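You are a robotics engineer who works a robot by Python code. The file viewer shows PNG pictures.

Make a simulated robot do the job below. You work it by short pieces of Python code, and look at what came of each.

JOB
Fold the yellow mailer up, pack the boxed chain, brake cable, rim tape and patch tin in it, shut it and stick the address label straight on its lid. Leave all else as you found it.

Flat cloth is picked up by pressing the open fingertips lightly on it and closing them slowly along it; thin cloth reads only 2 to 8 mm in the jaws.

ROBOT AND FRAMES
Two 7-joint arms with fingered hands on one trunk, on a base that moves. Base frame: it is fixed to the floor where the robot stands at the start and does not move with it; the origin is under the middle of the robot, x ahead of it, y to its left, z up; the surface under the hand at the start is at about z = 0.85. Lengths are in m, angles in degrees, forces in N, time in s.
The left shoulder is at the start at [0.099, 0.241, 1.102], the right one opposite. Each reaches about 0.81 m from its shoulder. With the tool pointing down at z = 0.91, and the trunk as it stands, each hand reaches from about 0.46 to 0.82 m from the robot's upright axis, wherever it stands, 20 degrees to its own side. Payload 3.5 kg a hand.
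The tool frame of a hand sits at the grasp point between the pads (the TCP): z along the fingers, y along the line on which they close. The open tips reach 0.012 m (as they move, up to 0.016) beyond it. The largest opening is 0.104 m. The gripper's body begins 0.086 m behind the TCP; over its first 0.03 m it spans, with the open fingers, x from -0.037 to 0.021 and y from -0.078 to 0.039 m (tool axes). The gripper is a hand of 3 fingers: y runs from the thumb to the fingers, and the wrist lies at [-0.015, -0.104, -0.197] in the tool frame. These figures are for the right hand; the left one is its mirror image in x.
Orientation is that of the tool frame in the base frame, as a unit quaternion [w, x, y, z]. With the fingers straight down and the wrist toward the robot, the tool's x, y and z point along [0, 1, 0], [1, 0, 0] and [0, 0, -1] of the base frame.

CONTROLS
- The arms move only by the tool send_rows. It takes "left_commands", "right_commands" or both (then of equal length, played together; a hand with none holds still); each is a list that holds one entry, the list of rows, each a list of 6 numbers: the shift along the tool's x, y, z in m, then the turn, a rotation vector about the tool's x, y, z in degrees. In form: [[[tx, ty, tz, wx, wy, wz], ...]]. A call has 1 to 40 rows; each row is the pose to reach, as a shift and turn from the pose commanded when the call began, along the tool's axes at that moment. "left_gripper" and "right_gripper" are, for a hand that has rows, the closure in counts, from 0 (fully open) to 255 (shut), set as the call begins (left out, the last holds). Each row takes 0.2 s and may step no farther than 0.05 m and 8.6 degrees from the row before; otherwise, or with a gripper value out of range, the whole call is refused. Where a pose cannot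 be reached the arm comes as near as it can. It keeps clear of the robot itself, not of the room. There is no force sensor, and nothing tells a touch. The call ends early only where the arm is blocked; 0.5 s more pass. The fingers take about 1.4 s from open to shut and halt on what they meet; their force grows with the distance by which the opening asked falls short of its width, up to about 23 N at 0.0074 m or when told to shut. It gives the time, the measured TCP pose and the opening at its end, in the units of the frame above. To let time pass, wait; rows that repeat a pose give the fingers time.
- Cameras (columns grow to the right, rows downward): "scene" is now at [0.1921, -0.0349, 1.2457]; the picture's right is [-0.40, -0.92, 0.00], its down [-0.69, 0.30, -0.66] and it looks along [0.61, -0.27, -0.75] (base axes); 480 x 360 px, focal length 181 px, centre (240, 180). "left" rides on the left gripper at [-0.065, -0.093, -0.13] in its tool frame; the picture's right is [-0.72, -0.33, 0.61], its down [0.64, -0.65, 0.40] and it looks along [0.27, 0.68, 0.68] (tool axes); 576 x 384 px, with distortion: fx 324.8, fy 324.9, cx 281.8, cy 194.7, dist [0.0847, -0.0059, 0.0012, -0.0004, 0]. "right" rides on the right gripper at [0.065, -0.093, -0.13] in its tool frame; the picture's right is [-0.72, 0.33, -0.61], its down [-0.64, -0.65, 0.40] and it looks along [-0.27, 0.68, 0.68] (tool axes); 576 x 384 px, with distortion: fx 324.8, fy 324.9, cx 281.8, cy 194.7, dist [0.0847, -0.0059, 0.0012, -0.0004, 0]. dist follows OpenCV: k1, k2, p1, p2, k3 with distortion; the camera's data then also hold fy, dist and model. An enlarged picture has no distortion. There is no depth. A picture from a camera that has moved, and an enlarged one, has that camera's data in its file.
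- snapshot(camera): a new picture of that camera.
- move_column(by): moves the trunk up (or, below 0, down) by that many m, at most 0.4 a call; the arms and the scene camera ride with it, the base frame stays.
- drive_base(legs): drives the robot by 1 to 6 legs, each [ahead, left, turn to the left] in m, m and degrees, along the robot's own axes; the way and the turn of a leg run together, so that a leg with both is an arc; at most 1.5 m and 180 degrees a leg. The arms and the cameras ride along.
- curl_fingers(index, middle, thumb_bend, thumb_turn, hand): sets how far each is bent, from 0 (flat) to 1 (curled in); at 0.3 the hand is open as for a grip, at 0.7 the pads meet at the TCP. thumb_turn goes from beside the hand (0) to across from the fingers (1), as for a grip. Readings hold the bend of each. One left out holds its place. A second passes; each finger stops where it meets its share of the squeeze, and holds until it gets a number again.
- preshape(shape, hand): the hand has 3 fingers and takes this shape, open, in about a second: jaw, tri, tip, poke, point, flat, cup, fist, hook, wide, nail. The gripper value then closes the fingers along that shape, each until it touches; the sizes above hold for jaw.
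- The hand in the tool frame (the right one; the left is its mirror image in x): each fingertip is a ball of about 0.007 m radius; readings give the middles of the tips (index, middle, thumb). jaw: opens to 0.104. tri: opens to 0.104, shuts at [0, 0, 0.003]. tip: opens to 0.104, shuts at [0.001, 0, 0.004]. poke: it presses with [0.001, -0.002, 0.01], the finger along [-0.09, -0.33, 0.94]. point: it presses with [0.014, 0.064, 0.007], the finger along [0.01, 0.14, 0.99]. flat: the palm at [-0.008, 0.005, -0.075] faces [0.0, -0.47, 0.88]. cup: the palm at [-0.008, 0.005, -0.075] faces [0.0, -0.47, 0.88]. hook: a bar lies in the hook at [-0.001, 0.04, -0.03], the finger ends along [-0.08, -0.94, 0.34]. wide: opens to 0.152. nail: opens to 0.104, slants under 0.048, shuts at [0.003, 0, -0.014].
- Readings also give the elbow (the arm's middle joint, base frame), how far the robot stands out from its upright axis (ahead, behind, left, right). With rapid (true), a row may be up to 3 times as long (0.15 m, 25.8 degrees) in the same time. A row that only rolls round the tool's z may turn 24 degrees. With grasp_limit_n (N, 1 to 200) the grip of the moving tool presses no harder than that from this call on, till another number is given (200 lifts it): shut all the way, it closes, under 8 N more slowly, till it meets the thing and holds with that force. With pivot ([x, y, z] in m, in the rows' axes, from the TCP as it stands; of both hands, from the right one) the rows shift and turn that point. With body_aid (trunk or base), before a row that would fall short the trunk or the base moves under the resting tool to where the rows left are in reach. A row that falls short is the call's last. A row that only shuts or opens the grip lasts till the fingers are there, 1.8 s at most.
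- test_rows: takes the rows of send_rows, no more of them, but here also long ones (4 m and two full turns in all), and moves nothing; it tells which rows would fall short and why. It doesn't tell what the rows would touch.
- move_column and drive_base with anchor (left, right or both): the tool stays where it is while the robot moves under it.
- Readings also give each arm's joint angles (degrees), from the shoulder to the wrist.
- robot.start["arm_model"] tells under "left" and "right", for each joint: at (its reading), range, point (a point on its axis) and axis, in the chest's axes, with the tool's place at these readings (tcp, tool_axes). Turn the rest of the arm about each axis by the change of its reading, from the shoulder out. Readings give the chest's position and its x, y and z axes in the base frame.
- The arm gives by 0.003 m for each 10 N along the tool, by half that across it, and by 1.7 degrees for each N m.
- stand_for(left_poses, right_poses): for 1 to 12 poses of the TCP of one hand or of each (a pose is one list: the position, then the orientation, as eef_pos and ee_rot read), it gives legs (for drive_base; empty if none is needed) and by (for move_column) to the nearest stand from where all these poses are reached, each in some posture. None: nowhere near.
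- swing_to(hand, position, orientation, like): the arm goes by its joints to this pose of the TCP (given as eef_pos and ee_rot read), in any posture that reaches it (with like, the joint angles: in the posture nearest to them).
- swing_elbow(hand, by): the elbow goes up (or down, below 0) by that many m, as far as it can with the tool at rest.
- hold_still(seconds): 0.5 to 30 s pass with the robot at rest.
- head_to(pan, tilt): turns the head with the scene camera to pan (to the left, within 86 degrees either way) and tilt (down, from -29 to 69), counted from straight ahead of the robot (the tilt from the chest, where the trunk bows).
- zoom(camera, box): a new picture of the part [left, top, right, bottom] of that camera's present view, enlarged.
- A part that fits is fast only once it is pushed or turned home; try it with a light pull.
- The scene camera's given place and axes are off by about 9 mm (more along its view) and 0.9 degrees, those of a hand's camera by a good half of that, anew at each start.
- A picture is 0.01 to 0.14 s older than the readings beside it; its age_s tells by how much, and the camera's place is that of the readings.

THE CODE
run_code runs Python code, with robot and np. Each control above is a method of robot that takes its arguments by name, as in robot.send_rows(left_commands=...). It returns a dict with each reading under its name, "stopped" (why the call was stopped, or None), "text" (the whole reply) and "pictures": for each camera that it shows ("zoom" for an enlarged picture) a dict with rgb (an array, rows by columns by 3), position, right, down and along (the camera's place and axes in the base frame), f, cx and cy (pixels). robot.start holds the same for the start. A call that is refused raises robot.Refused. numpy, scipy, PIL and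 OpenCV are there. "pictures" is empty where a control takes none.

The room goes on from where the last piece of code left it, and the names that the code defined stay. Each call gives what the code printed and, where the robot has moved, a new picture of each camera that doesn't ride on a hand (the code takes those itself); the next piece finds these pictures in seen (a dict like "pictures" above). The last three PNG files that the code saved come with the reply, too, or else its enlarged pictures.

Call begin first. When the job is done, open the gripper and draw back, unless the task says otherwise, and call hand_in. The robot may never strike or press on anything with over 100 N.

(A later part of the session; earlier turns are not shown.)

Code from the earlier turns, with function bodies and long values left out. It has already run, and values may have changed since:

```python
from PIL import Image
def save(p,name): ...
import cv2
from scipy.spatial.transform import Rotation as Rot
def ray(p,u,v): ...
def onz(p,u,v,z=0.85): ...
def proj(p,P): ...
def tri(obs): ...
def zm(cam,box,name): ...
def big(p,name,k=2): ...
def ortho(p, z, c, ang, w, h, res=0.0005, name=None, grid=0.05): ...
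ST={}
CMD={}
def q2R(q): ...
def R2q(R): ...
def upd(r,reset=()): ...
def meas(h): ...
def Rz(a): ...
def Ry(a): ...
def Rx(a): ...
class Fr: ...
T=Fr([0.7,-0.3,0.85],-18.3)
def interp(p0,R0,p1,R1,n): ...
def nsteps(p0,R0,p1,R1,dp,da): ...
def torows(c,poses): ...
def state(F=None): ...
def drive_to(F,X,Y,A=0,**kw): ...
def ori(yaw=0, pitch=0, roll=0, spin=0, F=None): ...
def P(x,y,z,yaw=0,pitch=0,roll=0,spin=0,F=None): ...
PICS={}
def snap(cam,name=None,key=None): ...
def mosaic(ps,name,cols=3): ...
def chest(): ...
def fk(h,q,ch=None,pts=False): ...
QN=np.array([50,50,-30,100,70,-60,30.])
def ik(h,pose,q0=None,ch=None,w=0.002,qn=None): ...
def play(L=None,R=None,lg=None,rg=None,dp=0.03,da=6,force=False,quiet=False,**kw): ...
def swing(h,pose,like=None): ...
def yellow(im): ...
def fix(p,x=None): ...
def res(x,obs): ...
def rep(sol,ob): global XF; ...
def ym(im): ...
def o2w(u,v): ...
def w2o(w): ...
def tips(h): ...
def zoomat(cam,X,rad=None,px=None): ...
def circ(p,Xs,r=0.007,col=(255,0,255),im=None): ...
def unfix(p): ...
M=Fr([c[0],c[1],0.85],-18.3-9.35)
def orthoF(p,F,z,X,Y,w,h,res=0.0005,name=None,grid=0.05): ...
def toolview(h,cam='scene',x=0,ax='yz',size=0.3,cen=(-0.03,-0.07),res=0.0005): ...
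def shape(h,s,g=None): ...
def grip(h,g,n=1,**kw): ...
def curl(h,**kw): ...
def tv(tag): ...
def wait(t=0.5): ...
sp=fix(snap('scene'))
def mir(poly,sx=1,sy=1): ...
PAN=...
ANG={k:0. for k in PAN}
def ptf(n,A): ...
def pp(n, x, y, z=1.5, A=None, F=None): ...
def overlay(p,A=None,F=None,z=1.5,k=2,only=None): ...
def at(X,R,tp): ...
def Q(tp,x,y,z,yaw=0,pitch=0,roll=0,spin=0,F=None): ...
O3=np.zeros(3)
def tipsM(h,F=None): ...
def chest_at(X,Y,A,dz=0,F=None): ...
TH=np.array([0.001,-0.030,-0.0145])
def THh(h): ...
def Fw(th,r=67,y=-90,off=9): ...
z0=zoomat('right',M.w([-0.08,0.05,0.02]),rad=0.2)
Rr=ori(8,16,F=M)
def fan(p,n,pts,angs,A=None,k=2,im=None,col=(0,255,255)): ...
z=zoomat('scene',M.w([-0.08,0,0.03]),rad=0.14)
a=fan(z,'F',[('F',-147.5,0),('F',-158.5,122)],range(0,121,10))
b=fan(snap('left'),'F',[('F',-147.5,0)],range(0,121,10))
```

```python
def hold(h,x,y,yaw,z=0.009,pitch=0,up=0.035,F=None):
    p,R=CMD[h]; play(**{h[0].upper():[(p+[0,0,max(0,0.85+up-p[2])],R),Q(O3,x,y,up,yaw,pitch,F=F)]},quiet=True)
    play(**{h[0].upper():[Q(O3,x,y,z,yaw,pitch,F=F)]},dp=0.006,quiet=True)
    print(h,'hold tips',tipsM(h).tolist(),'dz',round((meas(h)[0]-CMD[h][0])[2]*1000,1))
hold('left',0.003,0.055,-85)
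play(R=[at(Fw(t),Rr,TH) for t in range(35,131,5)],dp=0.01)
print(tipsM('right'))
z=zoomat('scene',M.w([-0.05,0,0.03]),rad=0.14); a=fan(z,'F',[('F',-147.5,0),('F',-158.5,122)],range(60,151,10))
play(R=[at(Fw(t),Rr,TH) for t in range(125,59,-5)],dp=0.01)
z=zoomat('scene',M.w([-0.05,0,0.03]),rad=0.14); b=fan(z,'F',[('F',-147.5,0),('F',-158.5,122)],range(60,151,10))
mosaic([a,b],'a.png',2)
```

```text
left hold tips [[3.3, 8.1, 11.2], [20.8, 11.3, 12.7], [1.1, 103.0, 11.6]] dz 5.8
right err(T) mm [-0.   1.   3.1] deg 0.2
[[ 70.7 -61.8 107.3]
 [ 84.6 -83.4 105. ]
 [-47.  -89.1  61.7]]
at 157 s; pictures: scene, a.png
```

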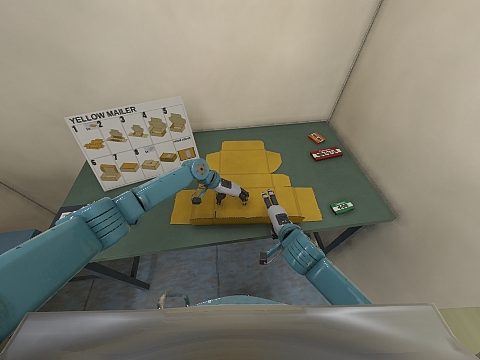

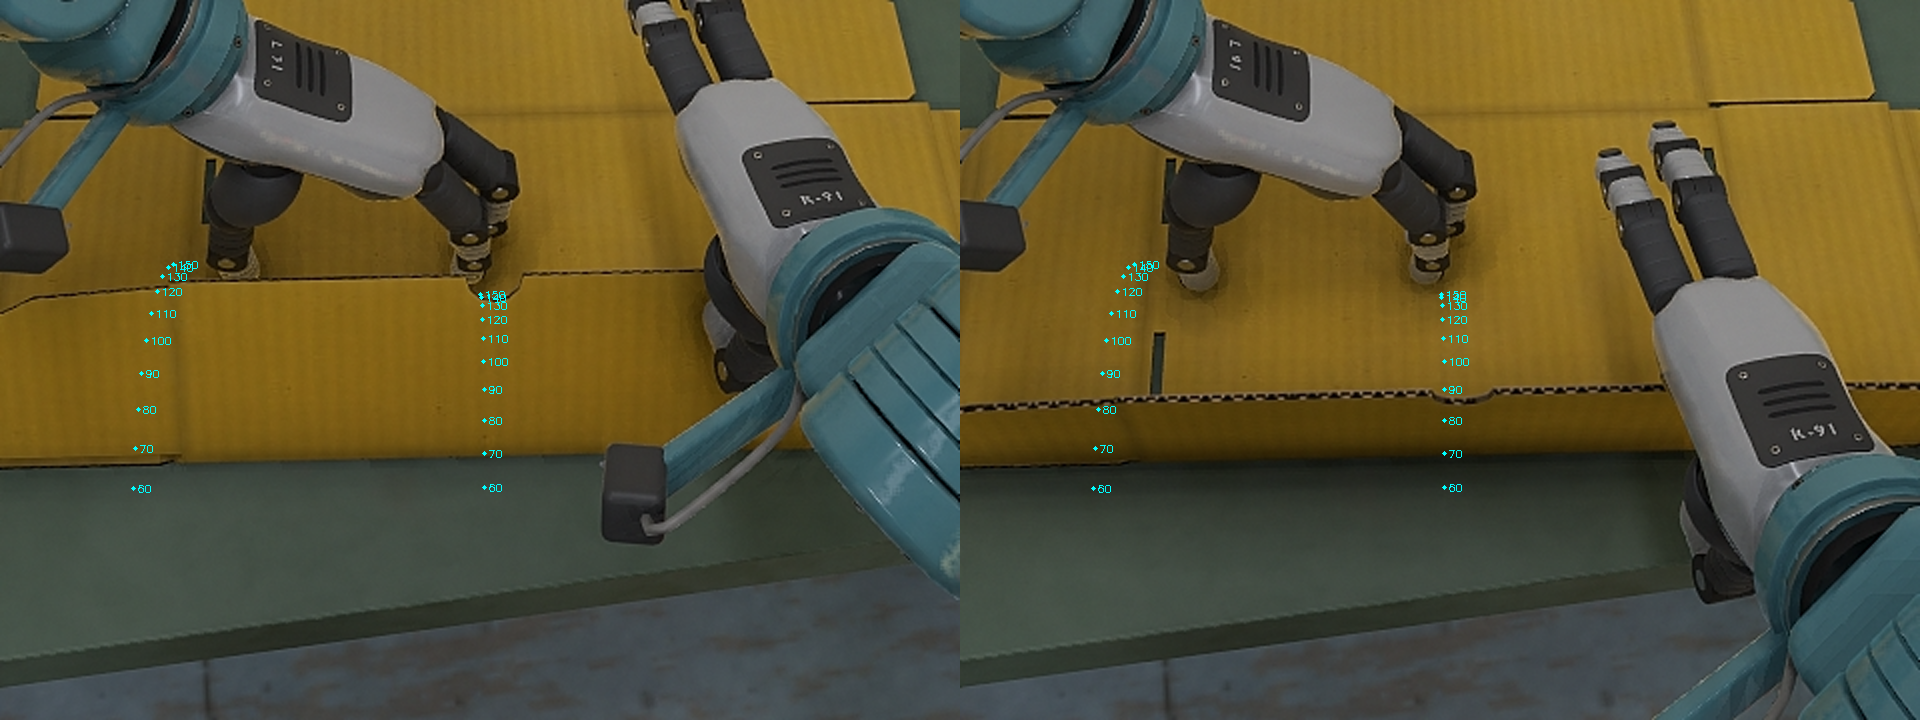

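```python
FING={'open':([(47,-35),(55,-10),(59,3)],[(61,-39),(62,-10),(59,4)],[(0,-42,-50),(0,-55,-17),(0,-60,2)]),
 'shut':([(15,-35),(7,-10),(6,4)],[(32,-28),(17,-4),(7,4)],[(0,-28,-48),(0,-17,-15),(0,-8,3)]),
 'th':([(70,-53),(89,-36),(97,-25)],[(75,-52),(96,-33),(106,-20)],[(0,-45,-52),(1,-52,-20),(1,-30,-14.5)]),
 'point':([(57,-41),(66,-16),(66,-1)],[(25,-30),(-3,-33),(-8,-53)],[(10,-12,-57),(15,17,-33),(19,33,-27)]),
 'poke':([(15,-34),(7,-10),(2,2)],[(33,-28),(3,-27),(-3,-42)],[(5,-42,-50),(10,-16,-27),(14,3,-37)]),
 'nail':([(57,-41),(45,-17),(29,-14)],[(31,-28),(3,-28),(-4,-47)],[(0,-45,-52),(1,-52,-20),(1,-30,-14.5)]),
 'wide':([(68,-51),(80,-28),(82,-14)],[(74,-55),(82,-28),(84,-13)],[(3,-47,-55),(4,-68,-23),(5,-79,-10)]),
 'flat':([(66,-50),(84,-32),(92,-20)],[(72,-48),(91,-26),(100,-12)],[(35,8,-72),(45,35,-55),(50,52,-46)])}
def spheres(h,sh):
    if isinstance(sh,(int,float)):
        t=sh/255; f=[np.array(a,float)*(1-t)+np.array(b,float)*t for a,b in zip(FING['open'],FING['shut'])]
    elif isinstance(sh,tuple): f=[np.array(FING[s][i],float) for i,s in enumerate(sh)]
    else: f=[np.array(a,float) for a in FING[sh]]
    S=[]
    def seg(n,a,b,ra,rb,k=4):
        for t in np.linspace(0,1,k+1)[1:]: S.append((n,np.array(a,float)*(1-t)+np.array(b,float)*t,ra*(1-t)+rb*t))
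    for n,x,j in(('index',[9,8,7,6 if sh not in('point','th','flat') else 12],f[0]),('middle',[-11]*4,f[1])):
        pts=[(x[0],33,-82)]+[(x[i+1],*j[i]) for i in range(3)]
        seg(n+'1',pts[0],pts[1],8.5,8.5,6);seg(n+'2',pts[1],pts[2],8,8);seg(n+'3',pts[2],pts[3],7.5,7.3,3)
    pts=[(3,-22,-100)]+list(f[2]); seg('thumb1',pts[0],pts[1],15,11,5);seg('thumb2',pts[1],pts[2],9.5,8.5,5);seg('thumb3',pts[2],pts[3],8,7.3,3)
    for x in(-16,6): seg('palm',(x,-60,-118),(x,22,-83),19,13,7)
    S.append(('flange',np.array([-15,-66,-140.]),35)); S.append(('wrist',np.array([-15,-104,-197.]),58))
    S.append(('cam',np.array([70,-105,-142.]),28)); seg('camarm',(0,-80,-150),(70,-105,-142),10,10)
    C=np.array([s[1] for s in S])/1e3
    if h=='left': C[:,0]*=-1
    return [s[0] for s in S],C,np.array([s[2] for s in S])/1e3
def polydist(Pts,poly):
    poly=np.array(poly,float); a=poly; b=np.roll(poly,-1,0); x=Pts[:,None,:2]
    t=np.clip(((x-a)*(b-a)).sum(-1)/((b-a)**2).sum(-1),0,1); d=np.linalg.norm(x-(a+t[...,None]*(b-a)),axis=-1).min(1)
    c=((a[:,1]>x[...,1])!=(b[:,1]>x[...,1]))&(x[...,0]<(b[:,0]-a[:,0])*(x[...,1]-a[:,1])/(b[:,1]-a[:,1]+1e-12)+a[:,0])
    d[c.sum(1)%2==1]=0
    return np.hypot(d,Pts[:,2]-1.5)-1.5
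def hand_w(h,sh,pose):
    n,C,r=spheres(h,sh); return n,pose[0]+C@pose[1].T,r
CARD=None
def clear(h,sh,pose,A=None,F=None,other=None,lim=6):
    F=F or M; A={**ANG,**(A or {})}; n,W,r=hand_w(h,sh,pose); L=F.l(W); out=[]
    for k in PAN:
        R,t=ptf(k,A); d=polydist((L-t)@R*1e3,PAN[k][3])-r*1e3
        for part in set(np.array(n)[d<lim]): out.append((round(float(d[np.array(n)==part].min()),1),str(part),k))
    Tl=T.l(W); d=(np.hypot(np.maximum(-0.235-Tl[:,0],0),np.maximum(Tl[:,2],0))-r)*1e3; i=d.argmin()
    if d[i]<lim: out.append((round(float(d[i]),1),n[i],'table'))
    for nm,d in(('rwall',Tl[:,1]+0.675-r),('bwall',0.385-Tl[:,0]-r)):
        i=d.argmin()
        if d[i]<0.03: out.append((round(float(d[i]*1e3),1),n[i],nm))
    if CARD is not None:
        d=np.linalg.norm(W[:,None]-CARD[None],axis=-1).min(1)-r; i=d.argmin()
        if d[i]<0.025: out.append((round(float(d[i]*1e3),1),n[i],'card'))
    if other is not None:
        n2,W2,r2=hand_w('left' if h=='right' else 'right',*other); D=np.linalg.norm(W[:,None]-W2[None],axis=-1)-r[:,None]-r2[None]; i,j=np.unravel_index(D.argmin(),D.shape)
        if D[i,j]<0.025: out.append((round(float(D[i,j]*1e3),1),n[i],'other '+n2[j]))
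    return sorted(out)
def track(p=None,use=('sLB','sLF','sRB','sRF'),tol=22,setM=True):
    global M
    p=fix(p) if p is not None else zoomat('scene',M.w([0,0,0]),rad=0.125)
    g=np.asarray(p['rgb']).astype(np.float32)[...,0]
    bg=cv2.morphologyEx(cv2.GaussianBlur(g,(0,0),0.8),cv2.MORPH_CLOSE,np.ones((15,15),np.uint8)); d=1-g/np.maximum(bg,1)
    n,lab,st,ce=cv2.connectedComponentsWithStats((d>0.3).astype(np.uint8))
    SL=dict(sLB=(43.2,118.9),sLF=(-43.2,118.9),sRB=(43.2,-118.9),sRF=(-43.2,-118.9)); a=[];b=[]
    for f in use:
        X=np.r_[SL[f],3]/1e3; best=None
        for i in range(1,n):
            if not 15<st[i,4]<1500: continue
            w=onz(p,*ce[i],0.853); dd=np.linalg.norm(M.l(w)-X)*1e3
            if dd<tol:
                yy,xx=np.nonzero(lab==i); Wp=np.array([M.l(onz(p,u,v,0.853)) for u,v in zip(xx,yy)])*1e3; ev=np.sqrt(np.linalg.eigvalsh(np.cov(Wp[:,:2].T))*12)
                if 28<ev[1]<39 and ev[0]<8 and (best is None or dd<best[0]): best=(dd,w,f)
        if best: a.append(X[:2]);b.append(M.l(best[1])[:2]);print(f,(M.l(best[1])[:2]*1e3).round(1),end=' ')
    if len(a)>=2:
        a=np.array(a);b=np.array(b);a0=a-a.mean(0);b0=b-b.mean(0); an=np.degrees(np.arctan2((a0[:,0]*b0[:,1]-a0[:,1]*b0[:,0]).sum(),(a0*b0).sum()))
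        t=b.mean(0)-Rz(an)[:2,:2]@a.mean(0); print('shift',(t*1e3).round(1),'turn',round(an,2))
        if setM: M=Fr(M.w([t[0],t[1],0]),M.a+an)
    else: print('too few slots')
    return p
ANG['F']=84
play(R=[at(M.w([-0.15,-0.1,0.11]),Rr,TH)]); play(R=[Q(TH,-0.02,-0.3,0.13,50,10)])
play(L=[Q(O3,0.003,0.055,0.11,-85)]); play(L=[Q(O3,-0.03,0.25,0.15,-60,5)])
p=track()
z=zoomat('scene',M.w([0.03,0,0.03]),rad=0.22); Image.fromarray(overlay(z)).save('a.png')
PICS['card1']=fix(snap('scene')); big(PICS['card1'],'b.png',3); state()
```

```text
right err(T) mm [0.5 1.4 3.5] deg 0.4
sLB [ 44.4 117. ] sRB [  52.3 -120.5] shift [ 5.2 -3.2] turn 1.9
t 164.4 base [-0.5714  0.0024] -8.0 chest [-0.5515 -0.0002  0.4883]
left [-0.0975  0.1571  0.1496] y [ 0.35 -0.93  0.08] z [ 0.03 -0.08 -1.  ] gap 0.0802 jaw q [43.5, 57.8, -54.7, 103.4, 85.0, -49.7, -31.4] elb [-0.33  0.46  0.37]
right [-0.1518 -0.3674  0.1229] y [0.75 0.64 0.18] z [ 0.14  0.11 -0.98] gap 0.1115 fingers q [30.0, 63.8, -44.3, 94.9, 95.8, -38.5, -42.8] elb [-0.51 -0.51  0.36]
at 164 s; pictures: scene, a.png, b.png
```

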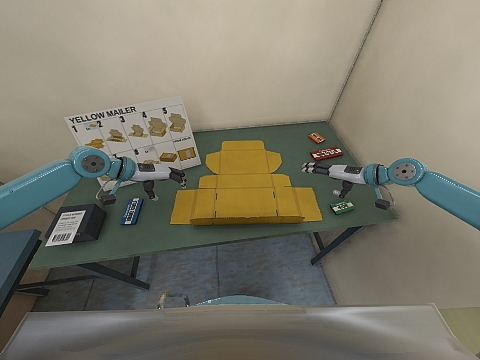

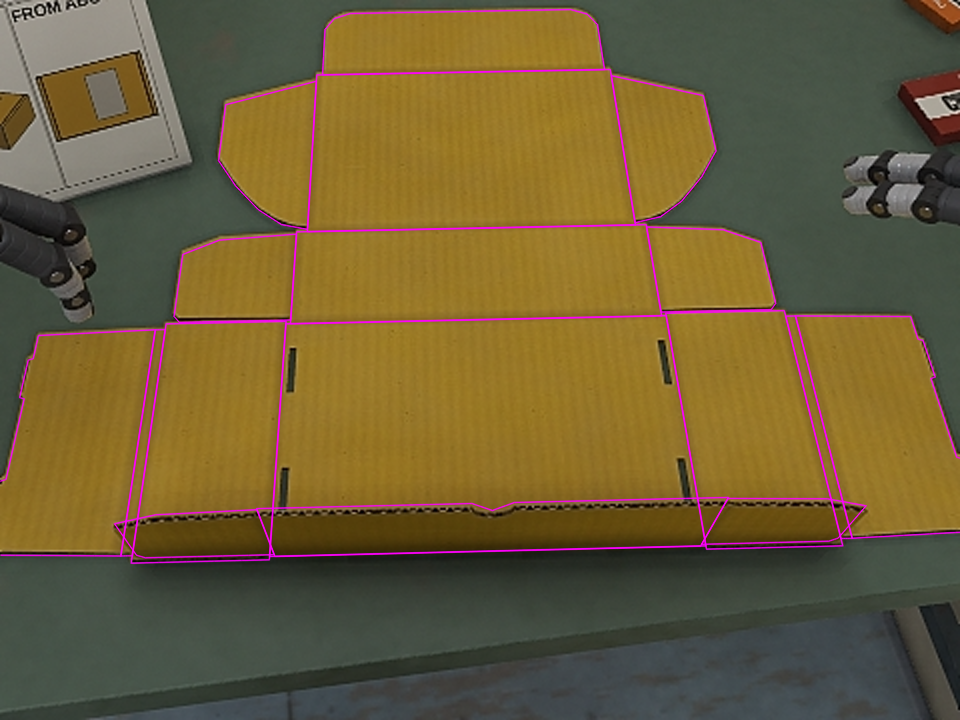

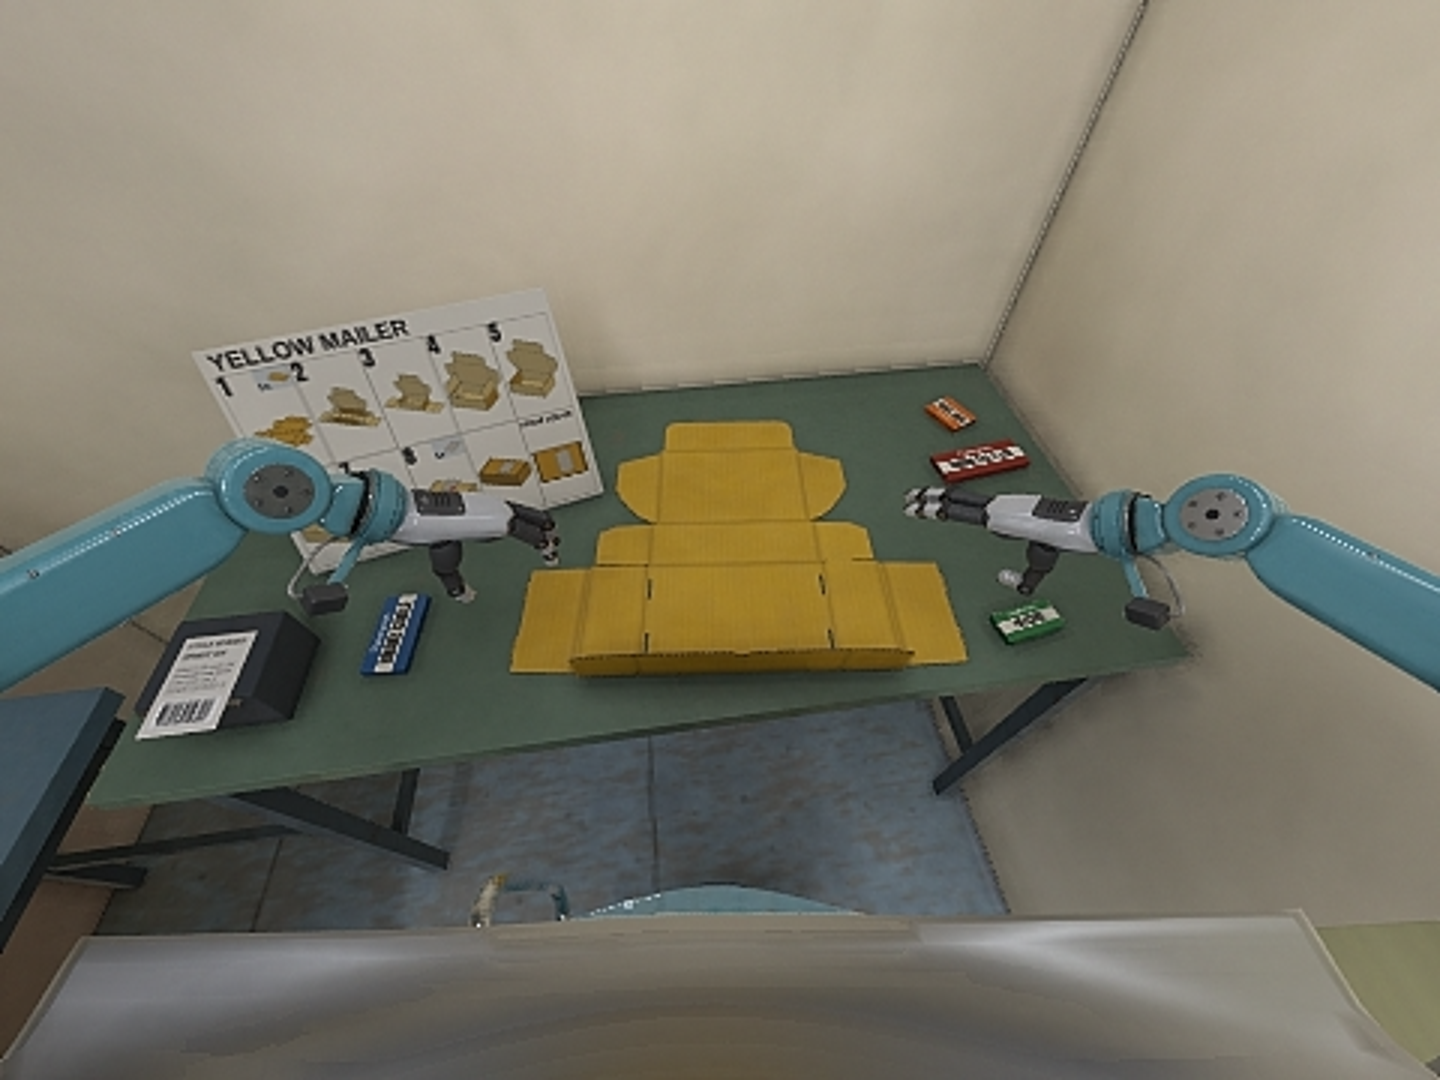

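```python
c1=PICS['card1']; c0=sp
tr=tri([(c1,542/3-0.33,288/3-0.33),(c0,570/3-0.33,248/3-0.33)]); tl=tri([(c1,192/3-0.33,351/3-0.33),(c0,233/3-0.33,297/3-0.33)])
br=onz(c1,603/3-0.33,493/3-0.33,0.85); bl=br+tl[0]-tr[0]
print(T.l(tr[0]),T.l(tl[0]),T.l(br),T.l(bl),tr[1],tl[1])
CARD=np.array([br+a*(bl-br)+b*(tr[0]-br) for a in np.linspace(0,1,42) for b in np.linspace(0,1,30)])
def prot(n,A):
    R,t=ptf(n,{**ANG,**A}); return M.R@R@M.R.T
def ikpath(h,poses,ch=None,q0=None):
    q=q0 if q0 is not None else QN; out=[]
    for p in poses:
        r=ik(h,p,q,ch); q=r[0]; out.append('%.0f/%.0f'%(r[1]*1000,r[3]))
    return out,q.round()
for st in [(-0.57,0,-8,0.08),(-0.57,0,-8,-0.05),(-0.52,0,-4,0),(-0.52,0,-4,-0.08),(-0.5,0,5,-0.08)]:
  for yaw in (50,65,80):
    poses=[at(pp('wR',218,-168,-7,{'B':t}),prot('B',{'B':t*0.8})@ori(yaw,5,F=M),TH) for t in (0,20,40,60,75)]
    print(st,yaw,*ikpath('right',poses,chest_at(*st)))
```

```text
[0.274  0.105  0.2711] [0.2112 0.5187 0.2594] [0.1497 0.0747 0.    ] [ 0.0868  0.4884 -0.0116] [np.float64(0.000481191527235703), np.float64(0.0004811915272359562)] [np.float64(0.000274014094775515), np.float64(0.00027401409477561666)]
(-0.57, 0, -8, 0.08) 50 ['79/10', '41/10', '1/19', '0/36', '0/30'] [  19.    7.   -2.   71.   98.  -32. -133.]
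(-0.57, 0, -8, 0.08) 65 ['84/10', '48/10', '7/11', '0/39', '0/37'] [  22.   14.  -10.   72.   92.  -34. -130.]
(-0.57, 0, -8, 0.08) 80 ['90/10', '55/10', '14/11', '0/42', '0/44'] [  26.   21.  -21.   72.   88.  -35. -127.]
(-0.57, 0, -8, -0.05) 50 ['15/10', '0/44', '0/55', '0/49', '0/39'] [ 30.  39. -31. 105.  34. -13. -30.]
(-0.57, 0, -8, -0.05) 65 ['25/10', '0/31', '0/51', '0/52', '0/40'] [ 35.  42. -33. 104.  60. -20. -62.]
(-0.57, 0, -8, -0.05) 80 ['35/10', '5/12', '0/50', '0/55', '0/41'] [ 52.  51. -55. 103.  68. -18. -67.]
(-0.52, 0, -4, 0) 50 ['1/18', '0/51', '0/58', '0/43', '0/35'] [ 10.  40. -21. 109.  34.  -6. -36.]
(-0.52, 0, -4, 0) 65 ['11/11', '0/49', '0/57', '0/44', '0/35'] [ 20.  52. -35. 109.  35.  -6. -36.]
(-0.52, 0, -4, 0) 80 ['21/10', '0/41', '0/57', '0/46', '0/35'] [ 24.  53. -35. 109.  66. -17. -76.]
(-0.52, 0, -4, -0.08) 50 ['0/55', '0/62', '0/43', '0/28', '0/20'] [ 20.  57. -27. 124.  -8. -17.  21.]
(-0.52, 0, -4, -0.08) 65 ['0/46', '0/61', '0/47', '0/30', '0/21'] [ 24.  59. -28. 123.  32. -18. -24.]
(-0.52, 0, -4, -0.08) 80 ['0/26', '0/52', '0/53', '0/33', '0/22'] [ 39.  66. -41. 122.  50. -20. -44.]
(-0.5, 0, 5, -0.08) 50 ['0/63', '0/46', '0/30', '0/17', '0/10'] [ 14.  88. -39. 134. -59. -38.  87.]
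(-0.5, 0, 5, -0.08) 65 ['0/54', '0/52', '0/34', '0/19', '0/11'] [ -5.  33.  18. 133.  62. -39. -70.]
(-0.5, 0, 5, -0.08) 80 ['0/45', '0/55', '0/38', '0/21', '0/11'] [ 23.  92. -41. 133. -35. -14.  50.]
at 164 s; pictures: none, as the robot has not moved
```

```python
for a in [(-0.2,0.2,0.2,-120,-10),(-0.22,0.2,0.2,-135,0),(-0.22,0.25,0.2,-120,-20)]:
    print(a,ik('left',P(*a)))
play(L=[P(-0.22,0.2,0.2,-125,-10)])
b1=fix(snap('left')); big(b1,'a.png',2); state()
```

```text
(-0.2, 0.2, 0.2, -120, -10) (array([ 71.4074,  65.0712, -79.4069, 116.472 , 102.6697, -73.823 , -65.4958]), np.float64(1.6044862586481695e-05), np.float64(0.0024708359781669253), np.float64(27.527970946943583))
(-0.22, 0.2, 0.2, -135, 0) (array([ 70.0205,  64.2508, -79.6372, 111.229 , 114.4044, -79.5301, -85.8436]), np.float64(1.8217907265126862e-05), np.float64(0.009116061200231316), np.float64(32.770958516625285))
(-0.22, 0.25, 0.2, -120, -20) (array([ 73.5205,  72.8064, -82.4825, 125.7346,  94.1424, -76.0974, -61.5883]), np.float64(5.821656028893156e-05), np.float64(0.01515952657856049), np.float64(18.265397873915006))
left err(T) mm [-1.6  0.8  2.4] deg 0.5
t 166.9 base [-0.5714  0.0024] -8.0 chest [-0.5511 -0.0018  0.489 ]
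left [-0.2216  0.2008  0.2024] y [-0.57 -0.8  -0.18] z [ 0.11  0.15 -0.98] gap 0.0802 jaw q [53.8, 63.6, -58.7, 120.9, 98.0, -83.0, -65.8] elb [-0.33  0.47  0.4 ]
right [-0.1518 -0.3674  0.1232] y [0.75 0.64 0.18] z [ 0.14  0.11 -0.98] gap 0.1115 fingers q [30.1, 64.0, -44.3, 95.1, 95.7, -38.6, -42.6] elb [-0.51 -0.51  0.36]
at 167 s; pictures: scene, a.png
```

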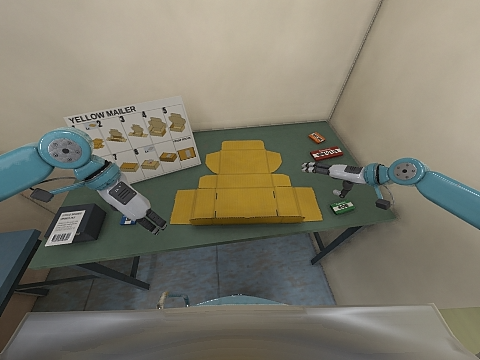

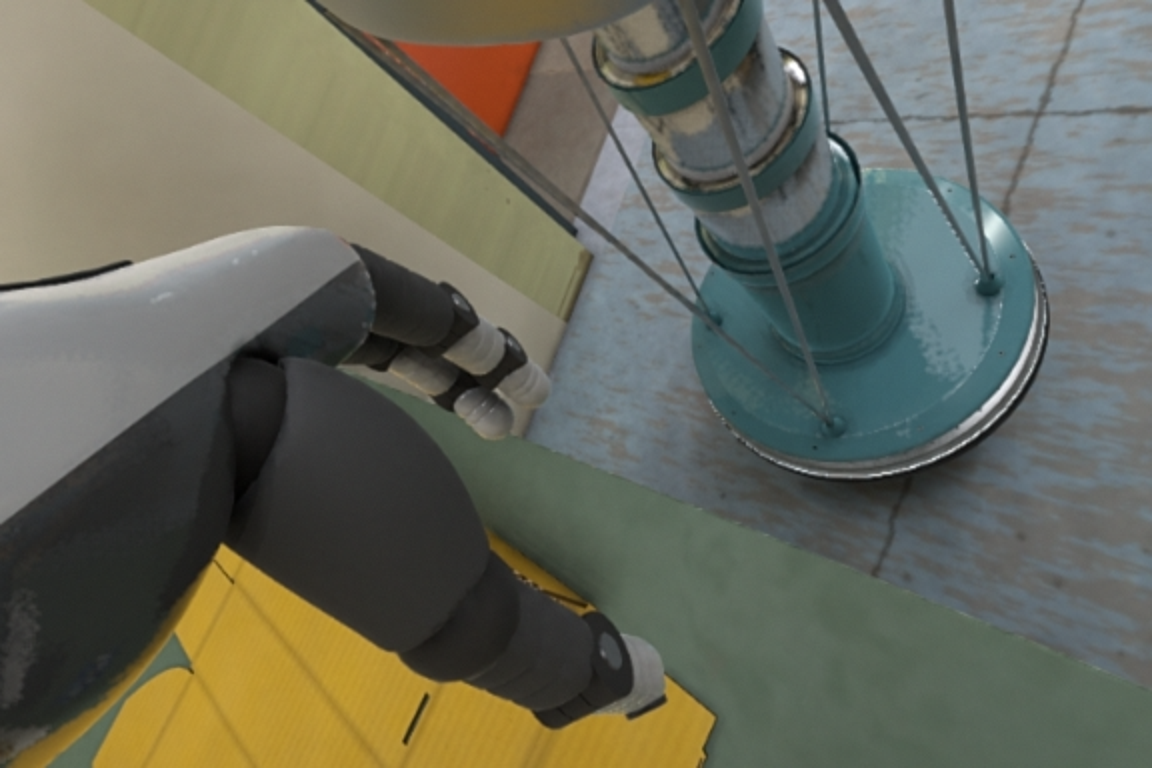

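```python
play(L=[Q(O3,-0.0,0.2,0.22,-60,5)],R=[Q(TH,0.0,-0.25,0.22,50,10)])
drive_to(T,-0.52,0.0,-4)
upd(robot.move_column(by=-0.12),('left','right')); upd(robot.head_to(pan=-8,tilt=48)); state()
p=track()
HL=Q(O3,0.04,0.03,0.009,-75)
nrm=np.array([0.5,0.865,0])
E=np.array([0.215,-0.1755,0])
for t in (0,20,40,60,75):
    pose=at(pp('wR',219,-168.5,-7,{'B':t}),prot('B',{'B':t*0.85})@ori(60,3,F=M),TH)
    print(t,clear('right','th',pose,{'B':t},other=(60,HL)),clear('left',60,HL,{'B':t})[3:])
```

```text
t 174.8 base [-0.5176 -0.0036] -4.1 chest [-0.4756 -0.0044  0.3682]
left [-0.0353  0.1319  0.0992] y [ 0.44 -0.89  0.09] z [ 0.04 -0.08 -1.  ] gap 0.0802 jaw q [48.2, 48.8, -42.5, 112.1, 73.8, -65.6, -14.2] elb [-0.27  0.44  0.22]
right [-0.0414 -0.2952  0.0931] y [0.68 0.72 0.18] z [ 0.12  0.13 -0.98] gap 0.1115 fingers q [36.1, 58.7, -29.8, 106.3, 82.8, -56.5, -24.8] elb [-0.39 -0.5   0.23]
sLB [ 43.8 118.6] sLF [-41.7 118.7] sRB [  43.4 -119. ] sRF [ -42.1 -119. ] shift [ 0.9 -0.2] turn -0.09
0 [(-8.5, 'thumb2', 'table'), (-4.7, 'middle3', 'lid'), (-2.0, 'thumb3', 'wR'), (-0.2, 'index3', 'lid'), (3.6, 'thumb2', 'wR')] [(-2.3, 'middle3', 'table')]
20 [(-8.8, 'middle3', 'lid'), (-3.0, 'index3', 'lid'), (-2.2, 'thumb3', 'wR'), (3.2, 'middle2', 'lid'), (3.4, 'thumb2', 'wR')] [(-2.3, 'middle3', 'table')]
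40 [(-8.7, 'middle3', 'lid'), (-5.9, 'index3', 'lid'), (-2.4, 'thumb3', 'wR'), (-0.7, 'middle2', 'lid'), (3.2, 'thumb2', 'wR'), (3.9, 'index2', 'lid')] [(-2.3, 'middle3', 'table')]
60 [(-8.8, 'index3', 'lid'), (-8.4, 'middle3', 'lid'), (-4.6, 'middle2', 'lid'), (-2.5, 'thumb3', 'wR'), (1.0, 'index2', 'lid'), (3.0, 'thumb2', 'wR')] [(-2.3, 'middle3', 'table')]
75 [(-7.6, 'index3', 'lid'), (-7.6, 'middle2', 'lid'), (-6.4, 'middle3', 'lid'), (-2.7, 'thumb3', 'wR'), (-1.3, 'index2', 'lid'), (2.9, 'thumb2', 'wR')] [(-2.3, 'middle3', 'table')]
at 175 s; pictures: scene, 295_zoom.png
```

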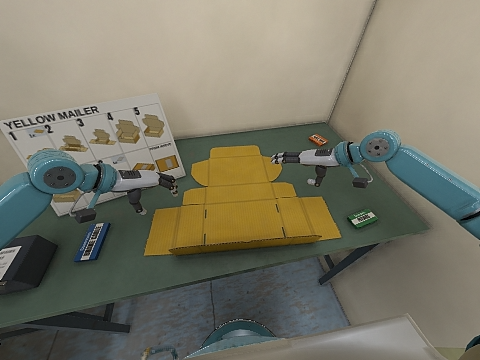

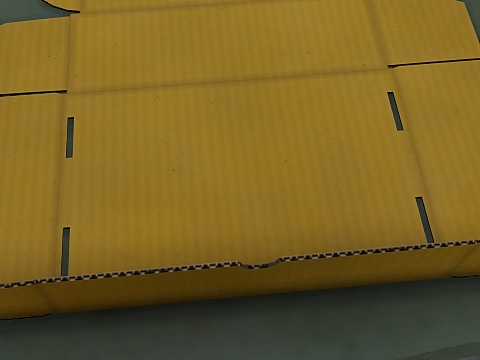

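```python
play(L=[Q(O3,0.04,0.05,0.11,-75)]); hold('left',0.04,0.03,-75)
Rr=ori(60,2,F=M)
def thp(d,z,R=None): return at(M.w(E-nrm*d+[0,0,z]),Rr if R is None else R,TH)
play(R=[thp(0.016,0.06)]); 
for z in (0.02,0.014,0.012,0.010,0.008):
    play(R=[thp(0.016,z)],quiet=True); print(z,tipsM('right')[2],((meas('right')[0]-CMD['right'][0])*1000).round(1))
tp=tips('right')[2]
mosaic([zoomat('right',tp,rad=0.025),zoomat('left',tp,rad=0.025),zoomat('scene',tp,rad=0.04),snap('left')],'a.png',2)
```

```text
left err(T) mm [-0.5 -2.7  2.4] deg 0.2
left hold tips [[44.4, -17.2, 10.4], [60.8, -12.6, 10.6], [25.0, 75.7, 10.4]] dz 4.8
right err(T) mm [ 1.4 -2.9  1.7] deg 0.3
0.02 [ 208.6 -191.    19.5] [ 0.6 -2.2 -0.8]
0.014 [ 209.3 -190.2   13.4] [ 1.5 -1.8 -0.9]
0.012 [ 209.6 -191.3   11.9] [ 1.3 -2.9 -0.4]
0.01 [ 208.8 -189.3   10.6] [ 1.5 -0.8  0.3]
0.008 [ 208.  -189.3    9.1] [ 0.8 -0.4  0.8]
at 185 s; pictures: scene, a.png
```

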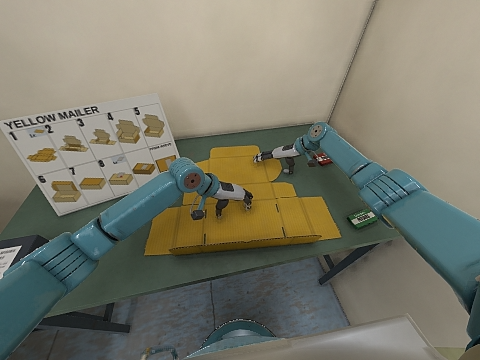

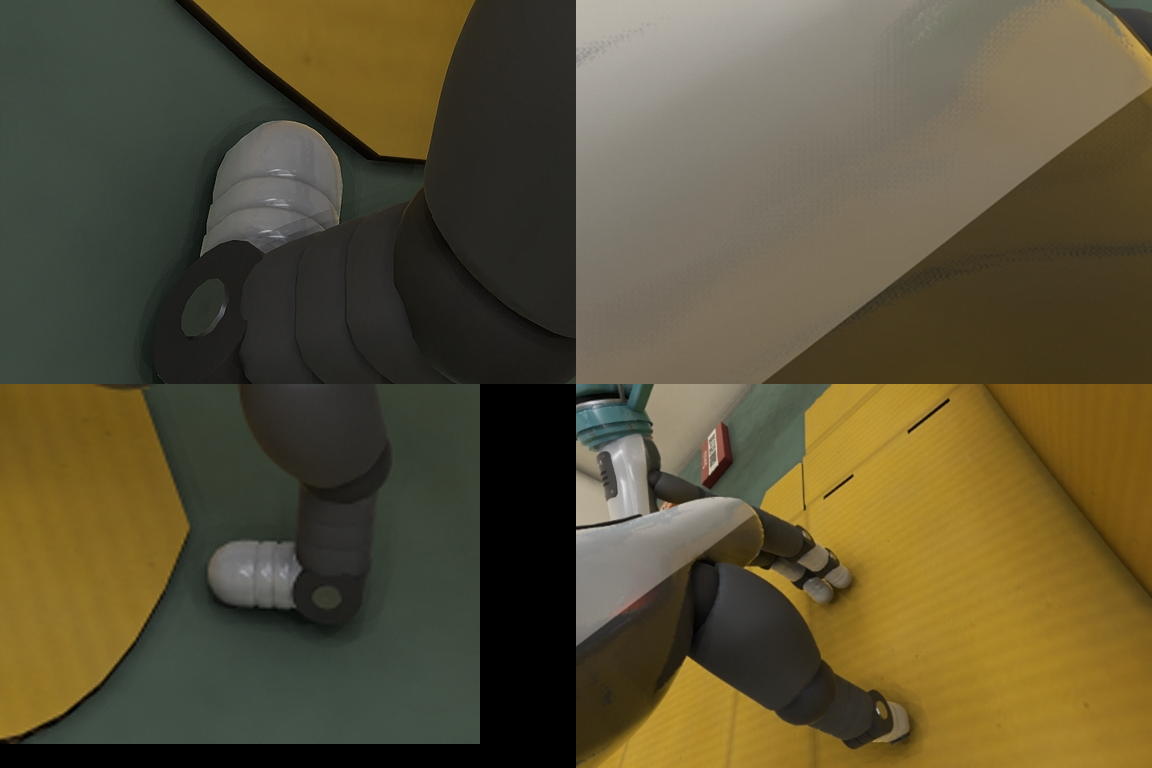

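```python
ims=[]
for d in (0.008,0.004,0.001):
    play(R=[thp(d,0.0075)],dp=0.003,quiet=True); print(d,tipsM('right')[2],((meas('right')[0]-CMD['right'][0])@M.R*1000).round(1))
    tp=tips('right')[2]; ims.append(zoomat('right',tp,rad=0.02))
for z in (0.011,0.016,0.022):
    play(R=[thp(0.000,z)],dp=0.002,quiet=True); print(z,tipsM('right')[2],((meas('right')[0]-CMD['right'][0])@M.R*1000).round(1))
    tp=tips('right')[2]; ims.append(zoomat('right',tp,rad=0.02))
mosaic(ims,'a.png',3)
```

```text
0.008 [ 212.  -181.8    8.7] [ 1.  -0.2  1.4]
0.004 [ 214.2 -178.9    8.1] [ 1.2 -0.2  0.3]
0.001 [ 214.6 -179.2    9.6] [ 0.3 -1.7  1.1]
0.011 [ 215.8 -178.6    8.4] [ 1.6 -1.9 -1.8]
0.016 [ 216.7 -178.5   15. ] [ 2.4 -1.9 -0.1]
0.022 [ 214.1 -174.9   21.8] [-0.4  0.3 -0.3]
at 190 s; pictures: scene, a.png
```

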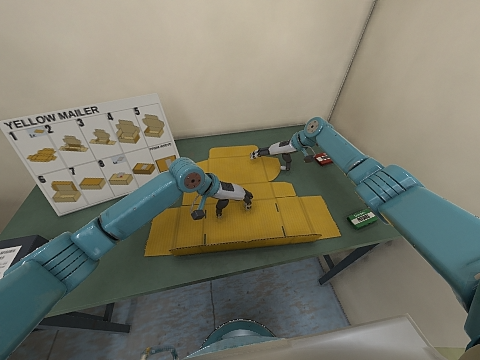

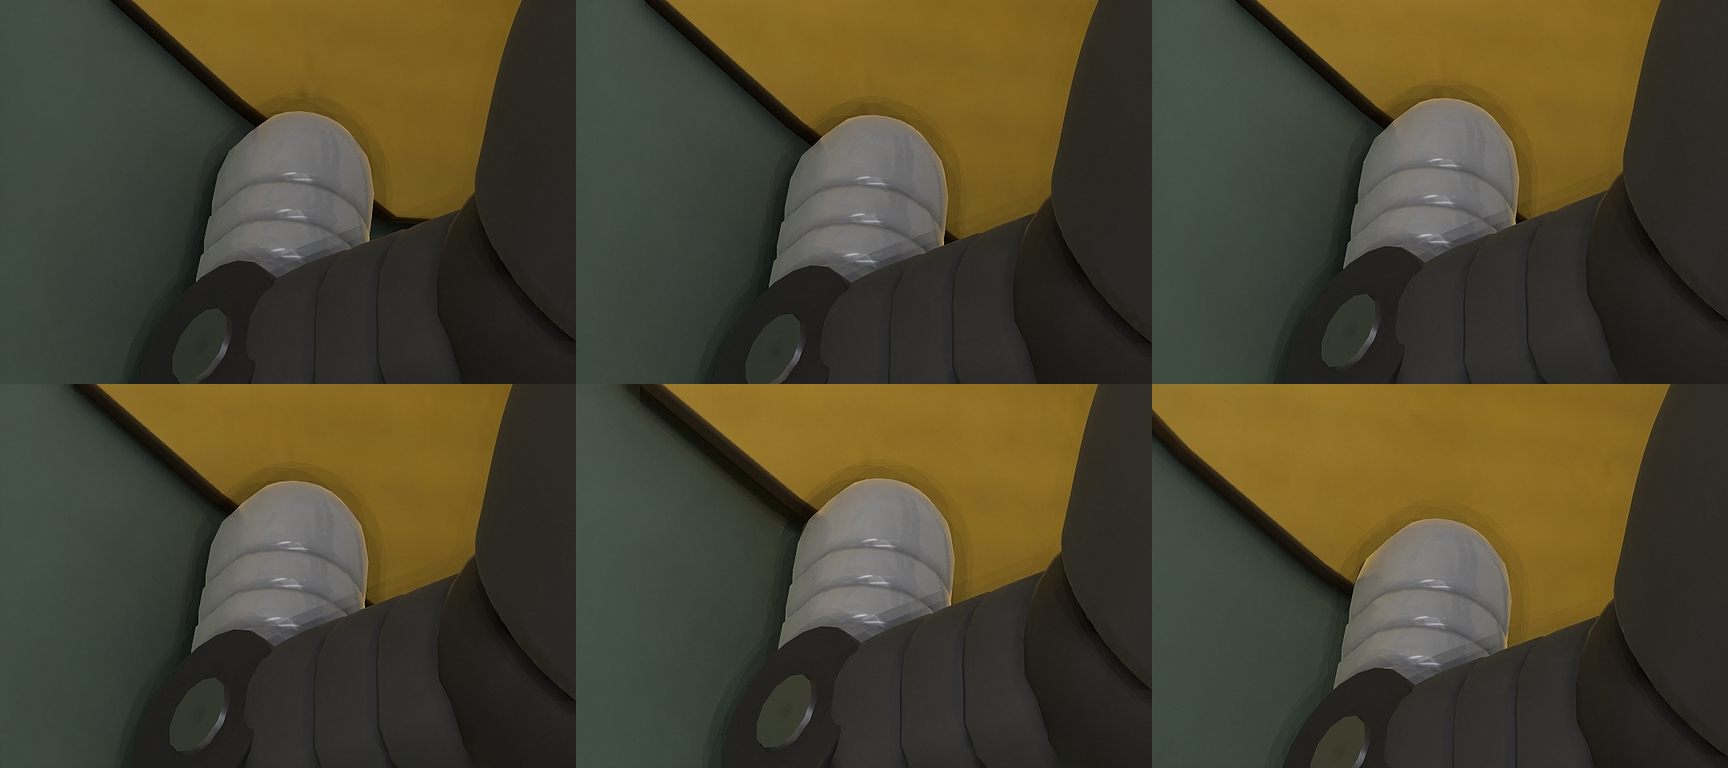

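```python
play(R=[thp(0.035,0.05)])
play(L=[Q(O3,0.04,0.03,0.12,-75)])
p=track()
for y,yaw in [(-0.04,0),(-0.04,-20),(-0.08,-25),(0.0,0),(0.04,0),(-0.08,-40)]:
    print(y,yaw,*ikpath('left',[Q(O3,-0.086,y,z,yaw,6) for z in (0.11,0.055,0.11)],q0=ST['left_joint angles']))
    rows=torows(CMD['left'],interp(*CMD['left'],*Q(O3,-0.086,y,0.11,yaw,6),15)+[Q(O3,-0.086,y,0.055,yaw,6)])
    print(robot.test_rows(left_commands=[rows])['text'][:200])
```

```text
sLB [ 42.4 119.1] sLF [-43.6 118.2] sRB [  44.8 -118.5] sRF [ -40.6 -119.6] shift [ 0.7 -0.2] turn 0.66
-0.04 0 ['0/1', '0/7', '0/1'] [  19.  -22.  -64.  115.  -39. -111.   40.]
left hand would fall short: row 15, 16 (row 15: the arm would meet the robot's body; short by 0.006 m and 3.0 degrees; the last pose is in reach with the trunk moved by 0.05 m; with body_aid the robot
-0.04 -20 ['0/19', '0/22', '0/19'] [  97.   -4. -105.  122.   41.  -89.  108.]
left hand would fall short: row 16 (row 16: the arm would meet the robot's body; short by 0.05 m and 0.0 degrees; the last pose is in reach with the trunk moved by 0.05 m; with body_aid the robot look
-0.08 -25 ['0/16', '0/18', '0/16'] [  91.   -7. -101.  115.   38.  -88.   98.]
every row is in reach
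left fingertips at the last pose, as now bent (base frame): [[0.484, -0.438, 0.906], [0.497, -0.427, 0.906], [0.428, -0.362, 0.897]]
0.0 0 ['0/4', '0/11', '0/4'] [  13.  -19.  -60.  123.  -42. -109.   31.]
left hand would fall short: row 15, 16 (row 15: the arm would meet the robot's body; short by 0.011 m and 7.0 degrees; the last pose is in reach with the trunk moved by 0.1 m; with body_aid the robot 
0.04 0 ['0/6', '0/14', '0/6'] [   9.  -17.  -55.  130.  -42. -108.   24.]
left hand would fall short: row 15, 16 (row 15: the arm would meet the robot's body; short by 0.01 m and 7.0 degrees; the last pose is in reach with the trunk moved by 0.1 m; with body_aid the robot l
-0.08 -40 ['0/23', '0/25', '0/23'] [ 85.  -0. -96. 117.  35. -80.  79.]
every row is in reach
left fingertips at the last pose, as now bent (base frame): [[0.473, -0.444, 0.906], [0.488, -0.436, 0.906], [0.439, -0.355, 0.897]]
at 193 s; pictures: scene, 353_zoom.png
```

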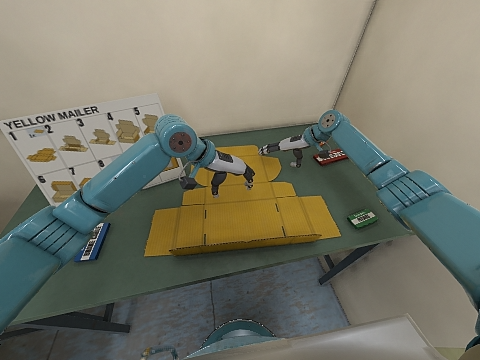

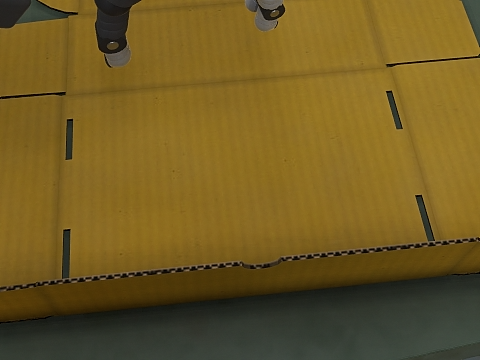

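```python
def pl(p): return [float(x) for x in p[0]]+R2q(p[1])
E2=np.array([0.195,-0.1617,0])
for y in (-0.04,0.03,0.1):
  Lp=[Q(O3,-0.086,y,z,0,0) for z in (0.11,0.055)]
  Rp=[Q(TH,0.185,-0.172,0.012,50,8),Q(TH,0.2,-0.155,0.03,50,12)]
  print(y,robot.stand_for(left_poses=[pl(p) for p in Lp],right_poses=[pl(p) for p in Rp])['text'])
for st in [(-0.55,0,15,0),(-0.55,-0.04,15,0.0),(-0.55,-0.04,25,0.0),(-0.52,-0.04,25,0.05),(-0.58,-0.04,25,-0.05),(-0.58,-0.04,15,-0.05)]:
  ch=chest_at(*st)
  print(st,[ikpath('left',[Q(O3,-0.086,y,z,0,0) for z in (0.11,0.055)],ch,[60,20,-70,115,20,-80,80])[0] for y in(-0.04,0.03,0.1)],ikpath('right',Rp,ch)[0])
```

```text
-0.04 legs: []
by: -0.1
0.03 legs: [[0.0, -0.075, 0.0], [0.0, 0.0, 15.0]]
by: 0.0
0.1 legs: []
by: -0.1
(-0.55, 0, 15, 0) [['0/2', '0/3'], ['0/14', '0/16'], ['0/27', '0/28']] ['0/62', '0/62']
(-0.55, -0.04, 15, 0.0) [['0/9', '0/11'], ['0/21', '0/23'], ['0/25', '0/30']] ['0/66', '0/65']
(-0.55, -0.04, 25, 0.0) [['0/1', '0/3'], ['0/13', '0/15'], ['0/26', '0/27']] ['0/63', '0/63']
(-0.52, -0.04, 25, 0.05) [['0/5', '0/6'], ['0/17', '0/18'], ['0/29', '0/30']] ['0/67', '0/63']
(-0.58, -0.04, 25, -0.05) [['6/1', '3/1'], ['0/11', '0/12'], ['0/23', '0/24']] ['0/61', '0/61']
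(-0.58, -0.04, 15, -0.05) [['0/7', '0/8'], ['0/20', '0/21'], ['0/26', '0/29']] ['0/64', '0/64']
at 193 s; pictures: scene
```

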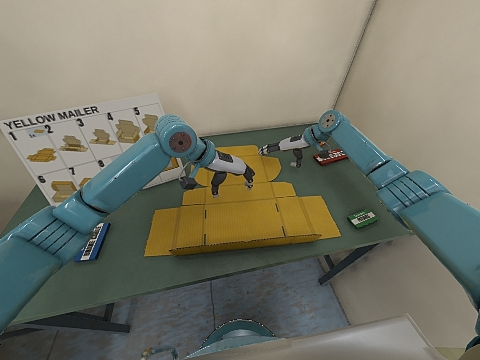

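```python
play(L=[Q(O3,0.0,0.08,0.15,-50,0)],R=[Q(TH,0.1,-0.25,0.16,50,10)])
upd(robot.move_column(by=0.06),('left','right'))
drive_to(T,-0.57,-0.03,10); upd(robot.head_to(pan=-18,tilt=50)); state()
p=track()
play(R=[Q(TH,0.12,-0.27,0.15,50,10)])
play(L=[Q(O3,-0.085,0.04,0.125,0,3)],lg=150)
play(L=[Q(O3,-0.086,0.04,0.06,0,3)],dp=0.015)
print(tipsM('left'))
z=zoomat('scene',M.w([-0.03,0,0.03]),rad=0.2); mosaic([overlay(z),snap('left')],'a.png',2); state()
```

```text
right err(T) mm [ 1.1 -2.3  1.8] deg 0.2
t 199.1 base [-0.5679 -0.0274] 10.5 chest [-0.5427 -0.0221  0.4277]
left [-0.1533  0.058   0.2098] y [ 0.74 -0.67 -0.  ] z [-0. -0. -1.] gap 0.0775 jaw q [58.3, 21.8, -52.5, 116.3, 52.0, -87.3, 19.6] elb [-0.34  0.35  0.27]
right [ 0.0083 -0.2292  0.2096] y [0.53 0.83 0.17] z [ 0.09  0.15 -0.98] gap 0.1115 fingers q [43.8, 51.7, -22.4, 93.6, 82.5, -70.9, -28.4] elb [-0.3  -0.45  0.29]
sLB [ 42.5 118.9] sRB [  42.3 -118.7] shift [-0.8  0.1] turn -0.04
[[ -59.2   32.6   56.8]
 [ -59.5   50.1   56.4]
 [-116.7   39.1   54.9]]
t 204.0 base [-0.5679 -0.0274] 10.5 chest [-0.5426 -0.022   0.4276]
left [-0.1849 -0.0502  0.0596] y [ 0.99 -0.13  0.05] z [ 0.05 -0.   -1.  ] gap 0.043 jaw q [42.1, 3.1, -76.9, 104.6, 2.4, -90.5, 63.2] elb [-0.38  0.24  0.19]
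right [ 0.0056 -0.3609  0.1387] y [0.72 0.67 0.17] z [ 0.12  0.12 -0.99] gap 0.1115 fingers q [22.2, 61.5, -10.3, 86.8, 88.4, -57.3, -36.7] elb [-0.36 -0.5   0.29]
at 204 s; pictures: scene, a.png
```

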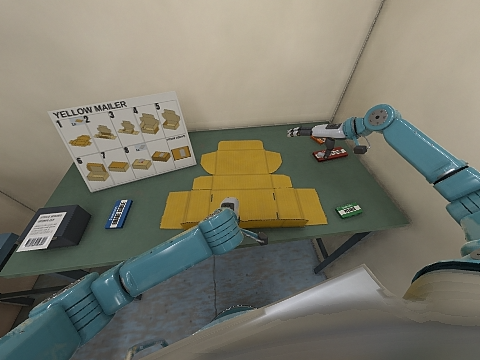

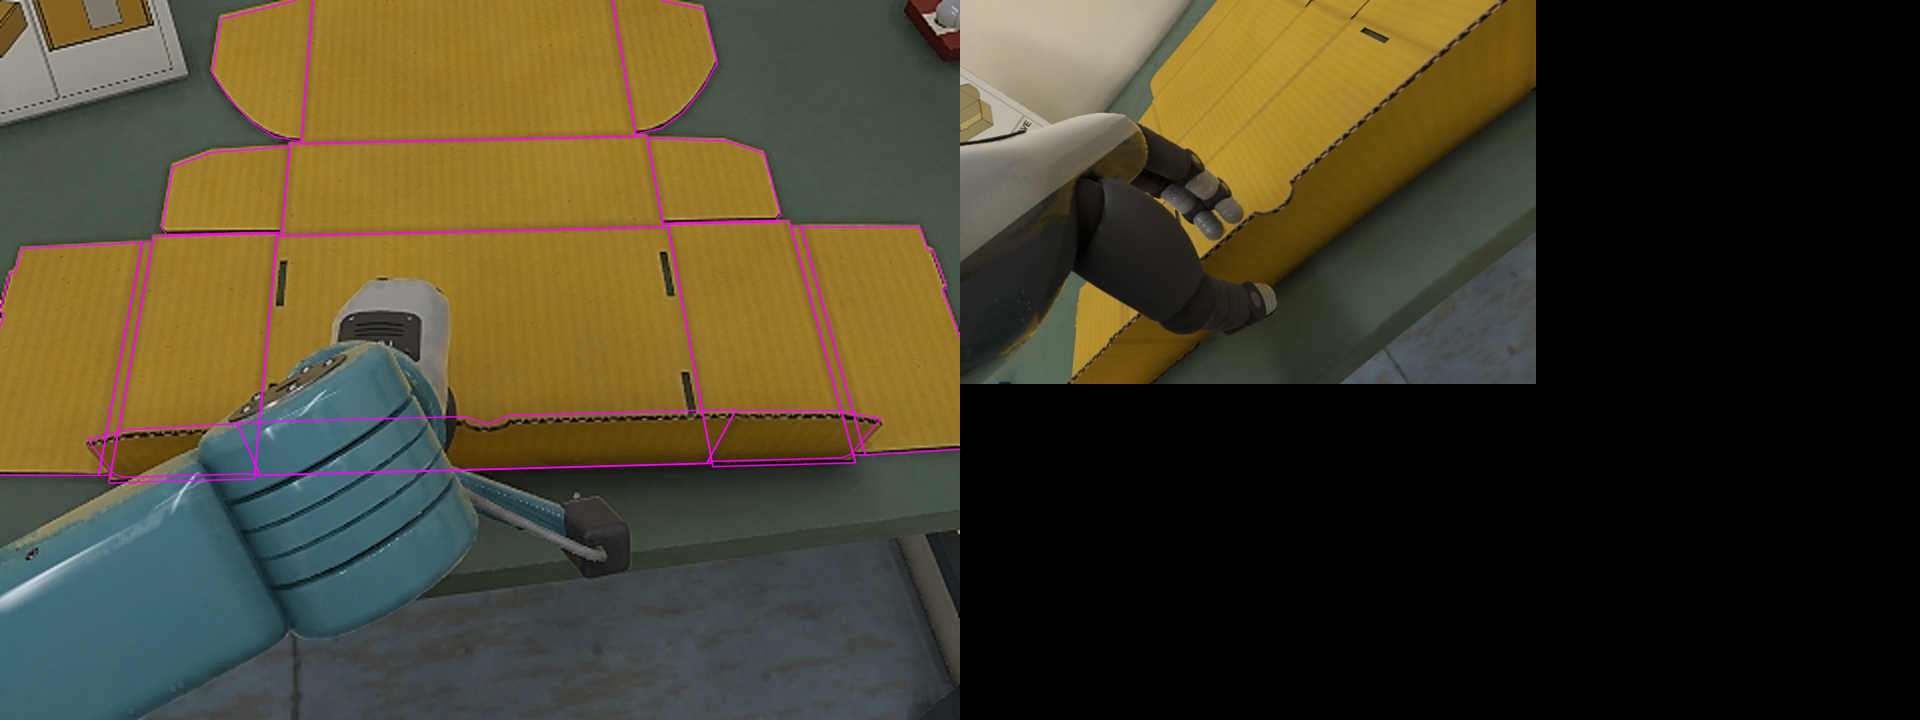

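```python
grip('left',255,grasp_limit_n=14); wait(0.5); print(ST['left_finger_gap'],tipsM('left'))
G0=CMD['left']
def rotM(ax,a): return M.R@Rot.from_euler(ax,a,degrees=True).as_matrix()@M.R.T
G1=(G0[0]+M.R@[0,0.008,0.035],rotM('x',-9)@rotM('y',4)@G0[1])
play(L=[G1],dp=0.008,da=2)
wp=M.w([0.2,-0.165,0.03])
zs=zoomat('scene',M.w([0.12,-0.05,0.03]),rad=0.22); zr=fix(snap('right'))
mosaic([overlay(zs),overlay(zr,k=1.6)],'a.png',2); print(ST['left_finger_gap'])
```

```text
0.0006 [[-82.4  34.1  57. ]
 [-82.5  50.9  55.9]
 [-94.9  38.3  56.1]]
0.0007
at 208 s; pictures: scene, a.png
```

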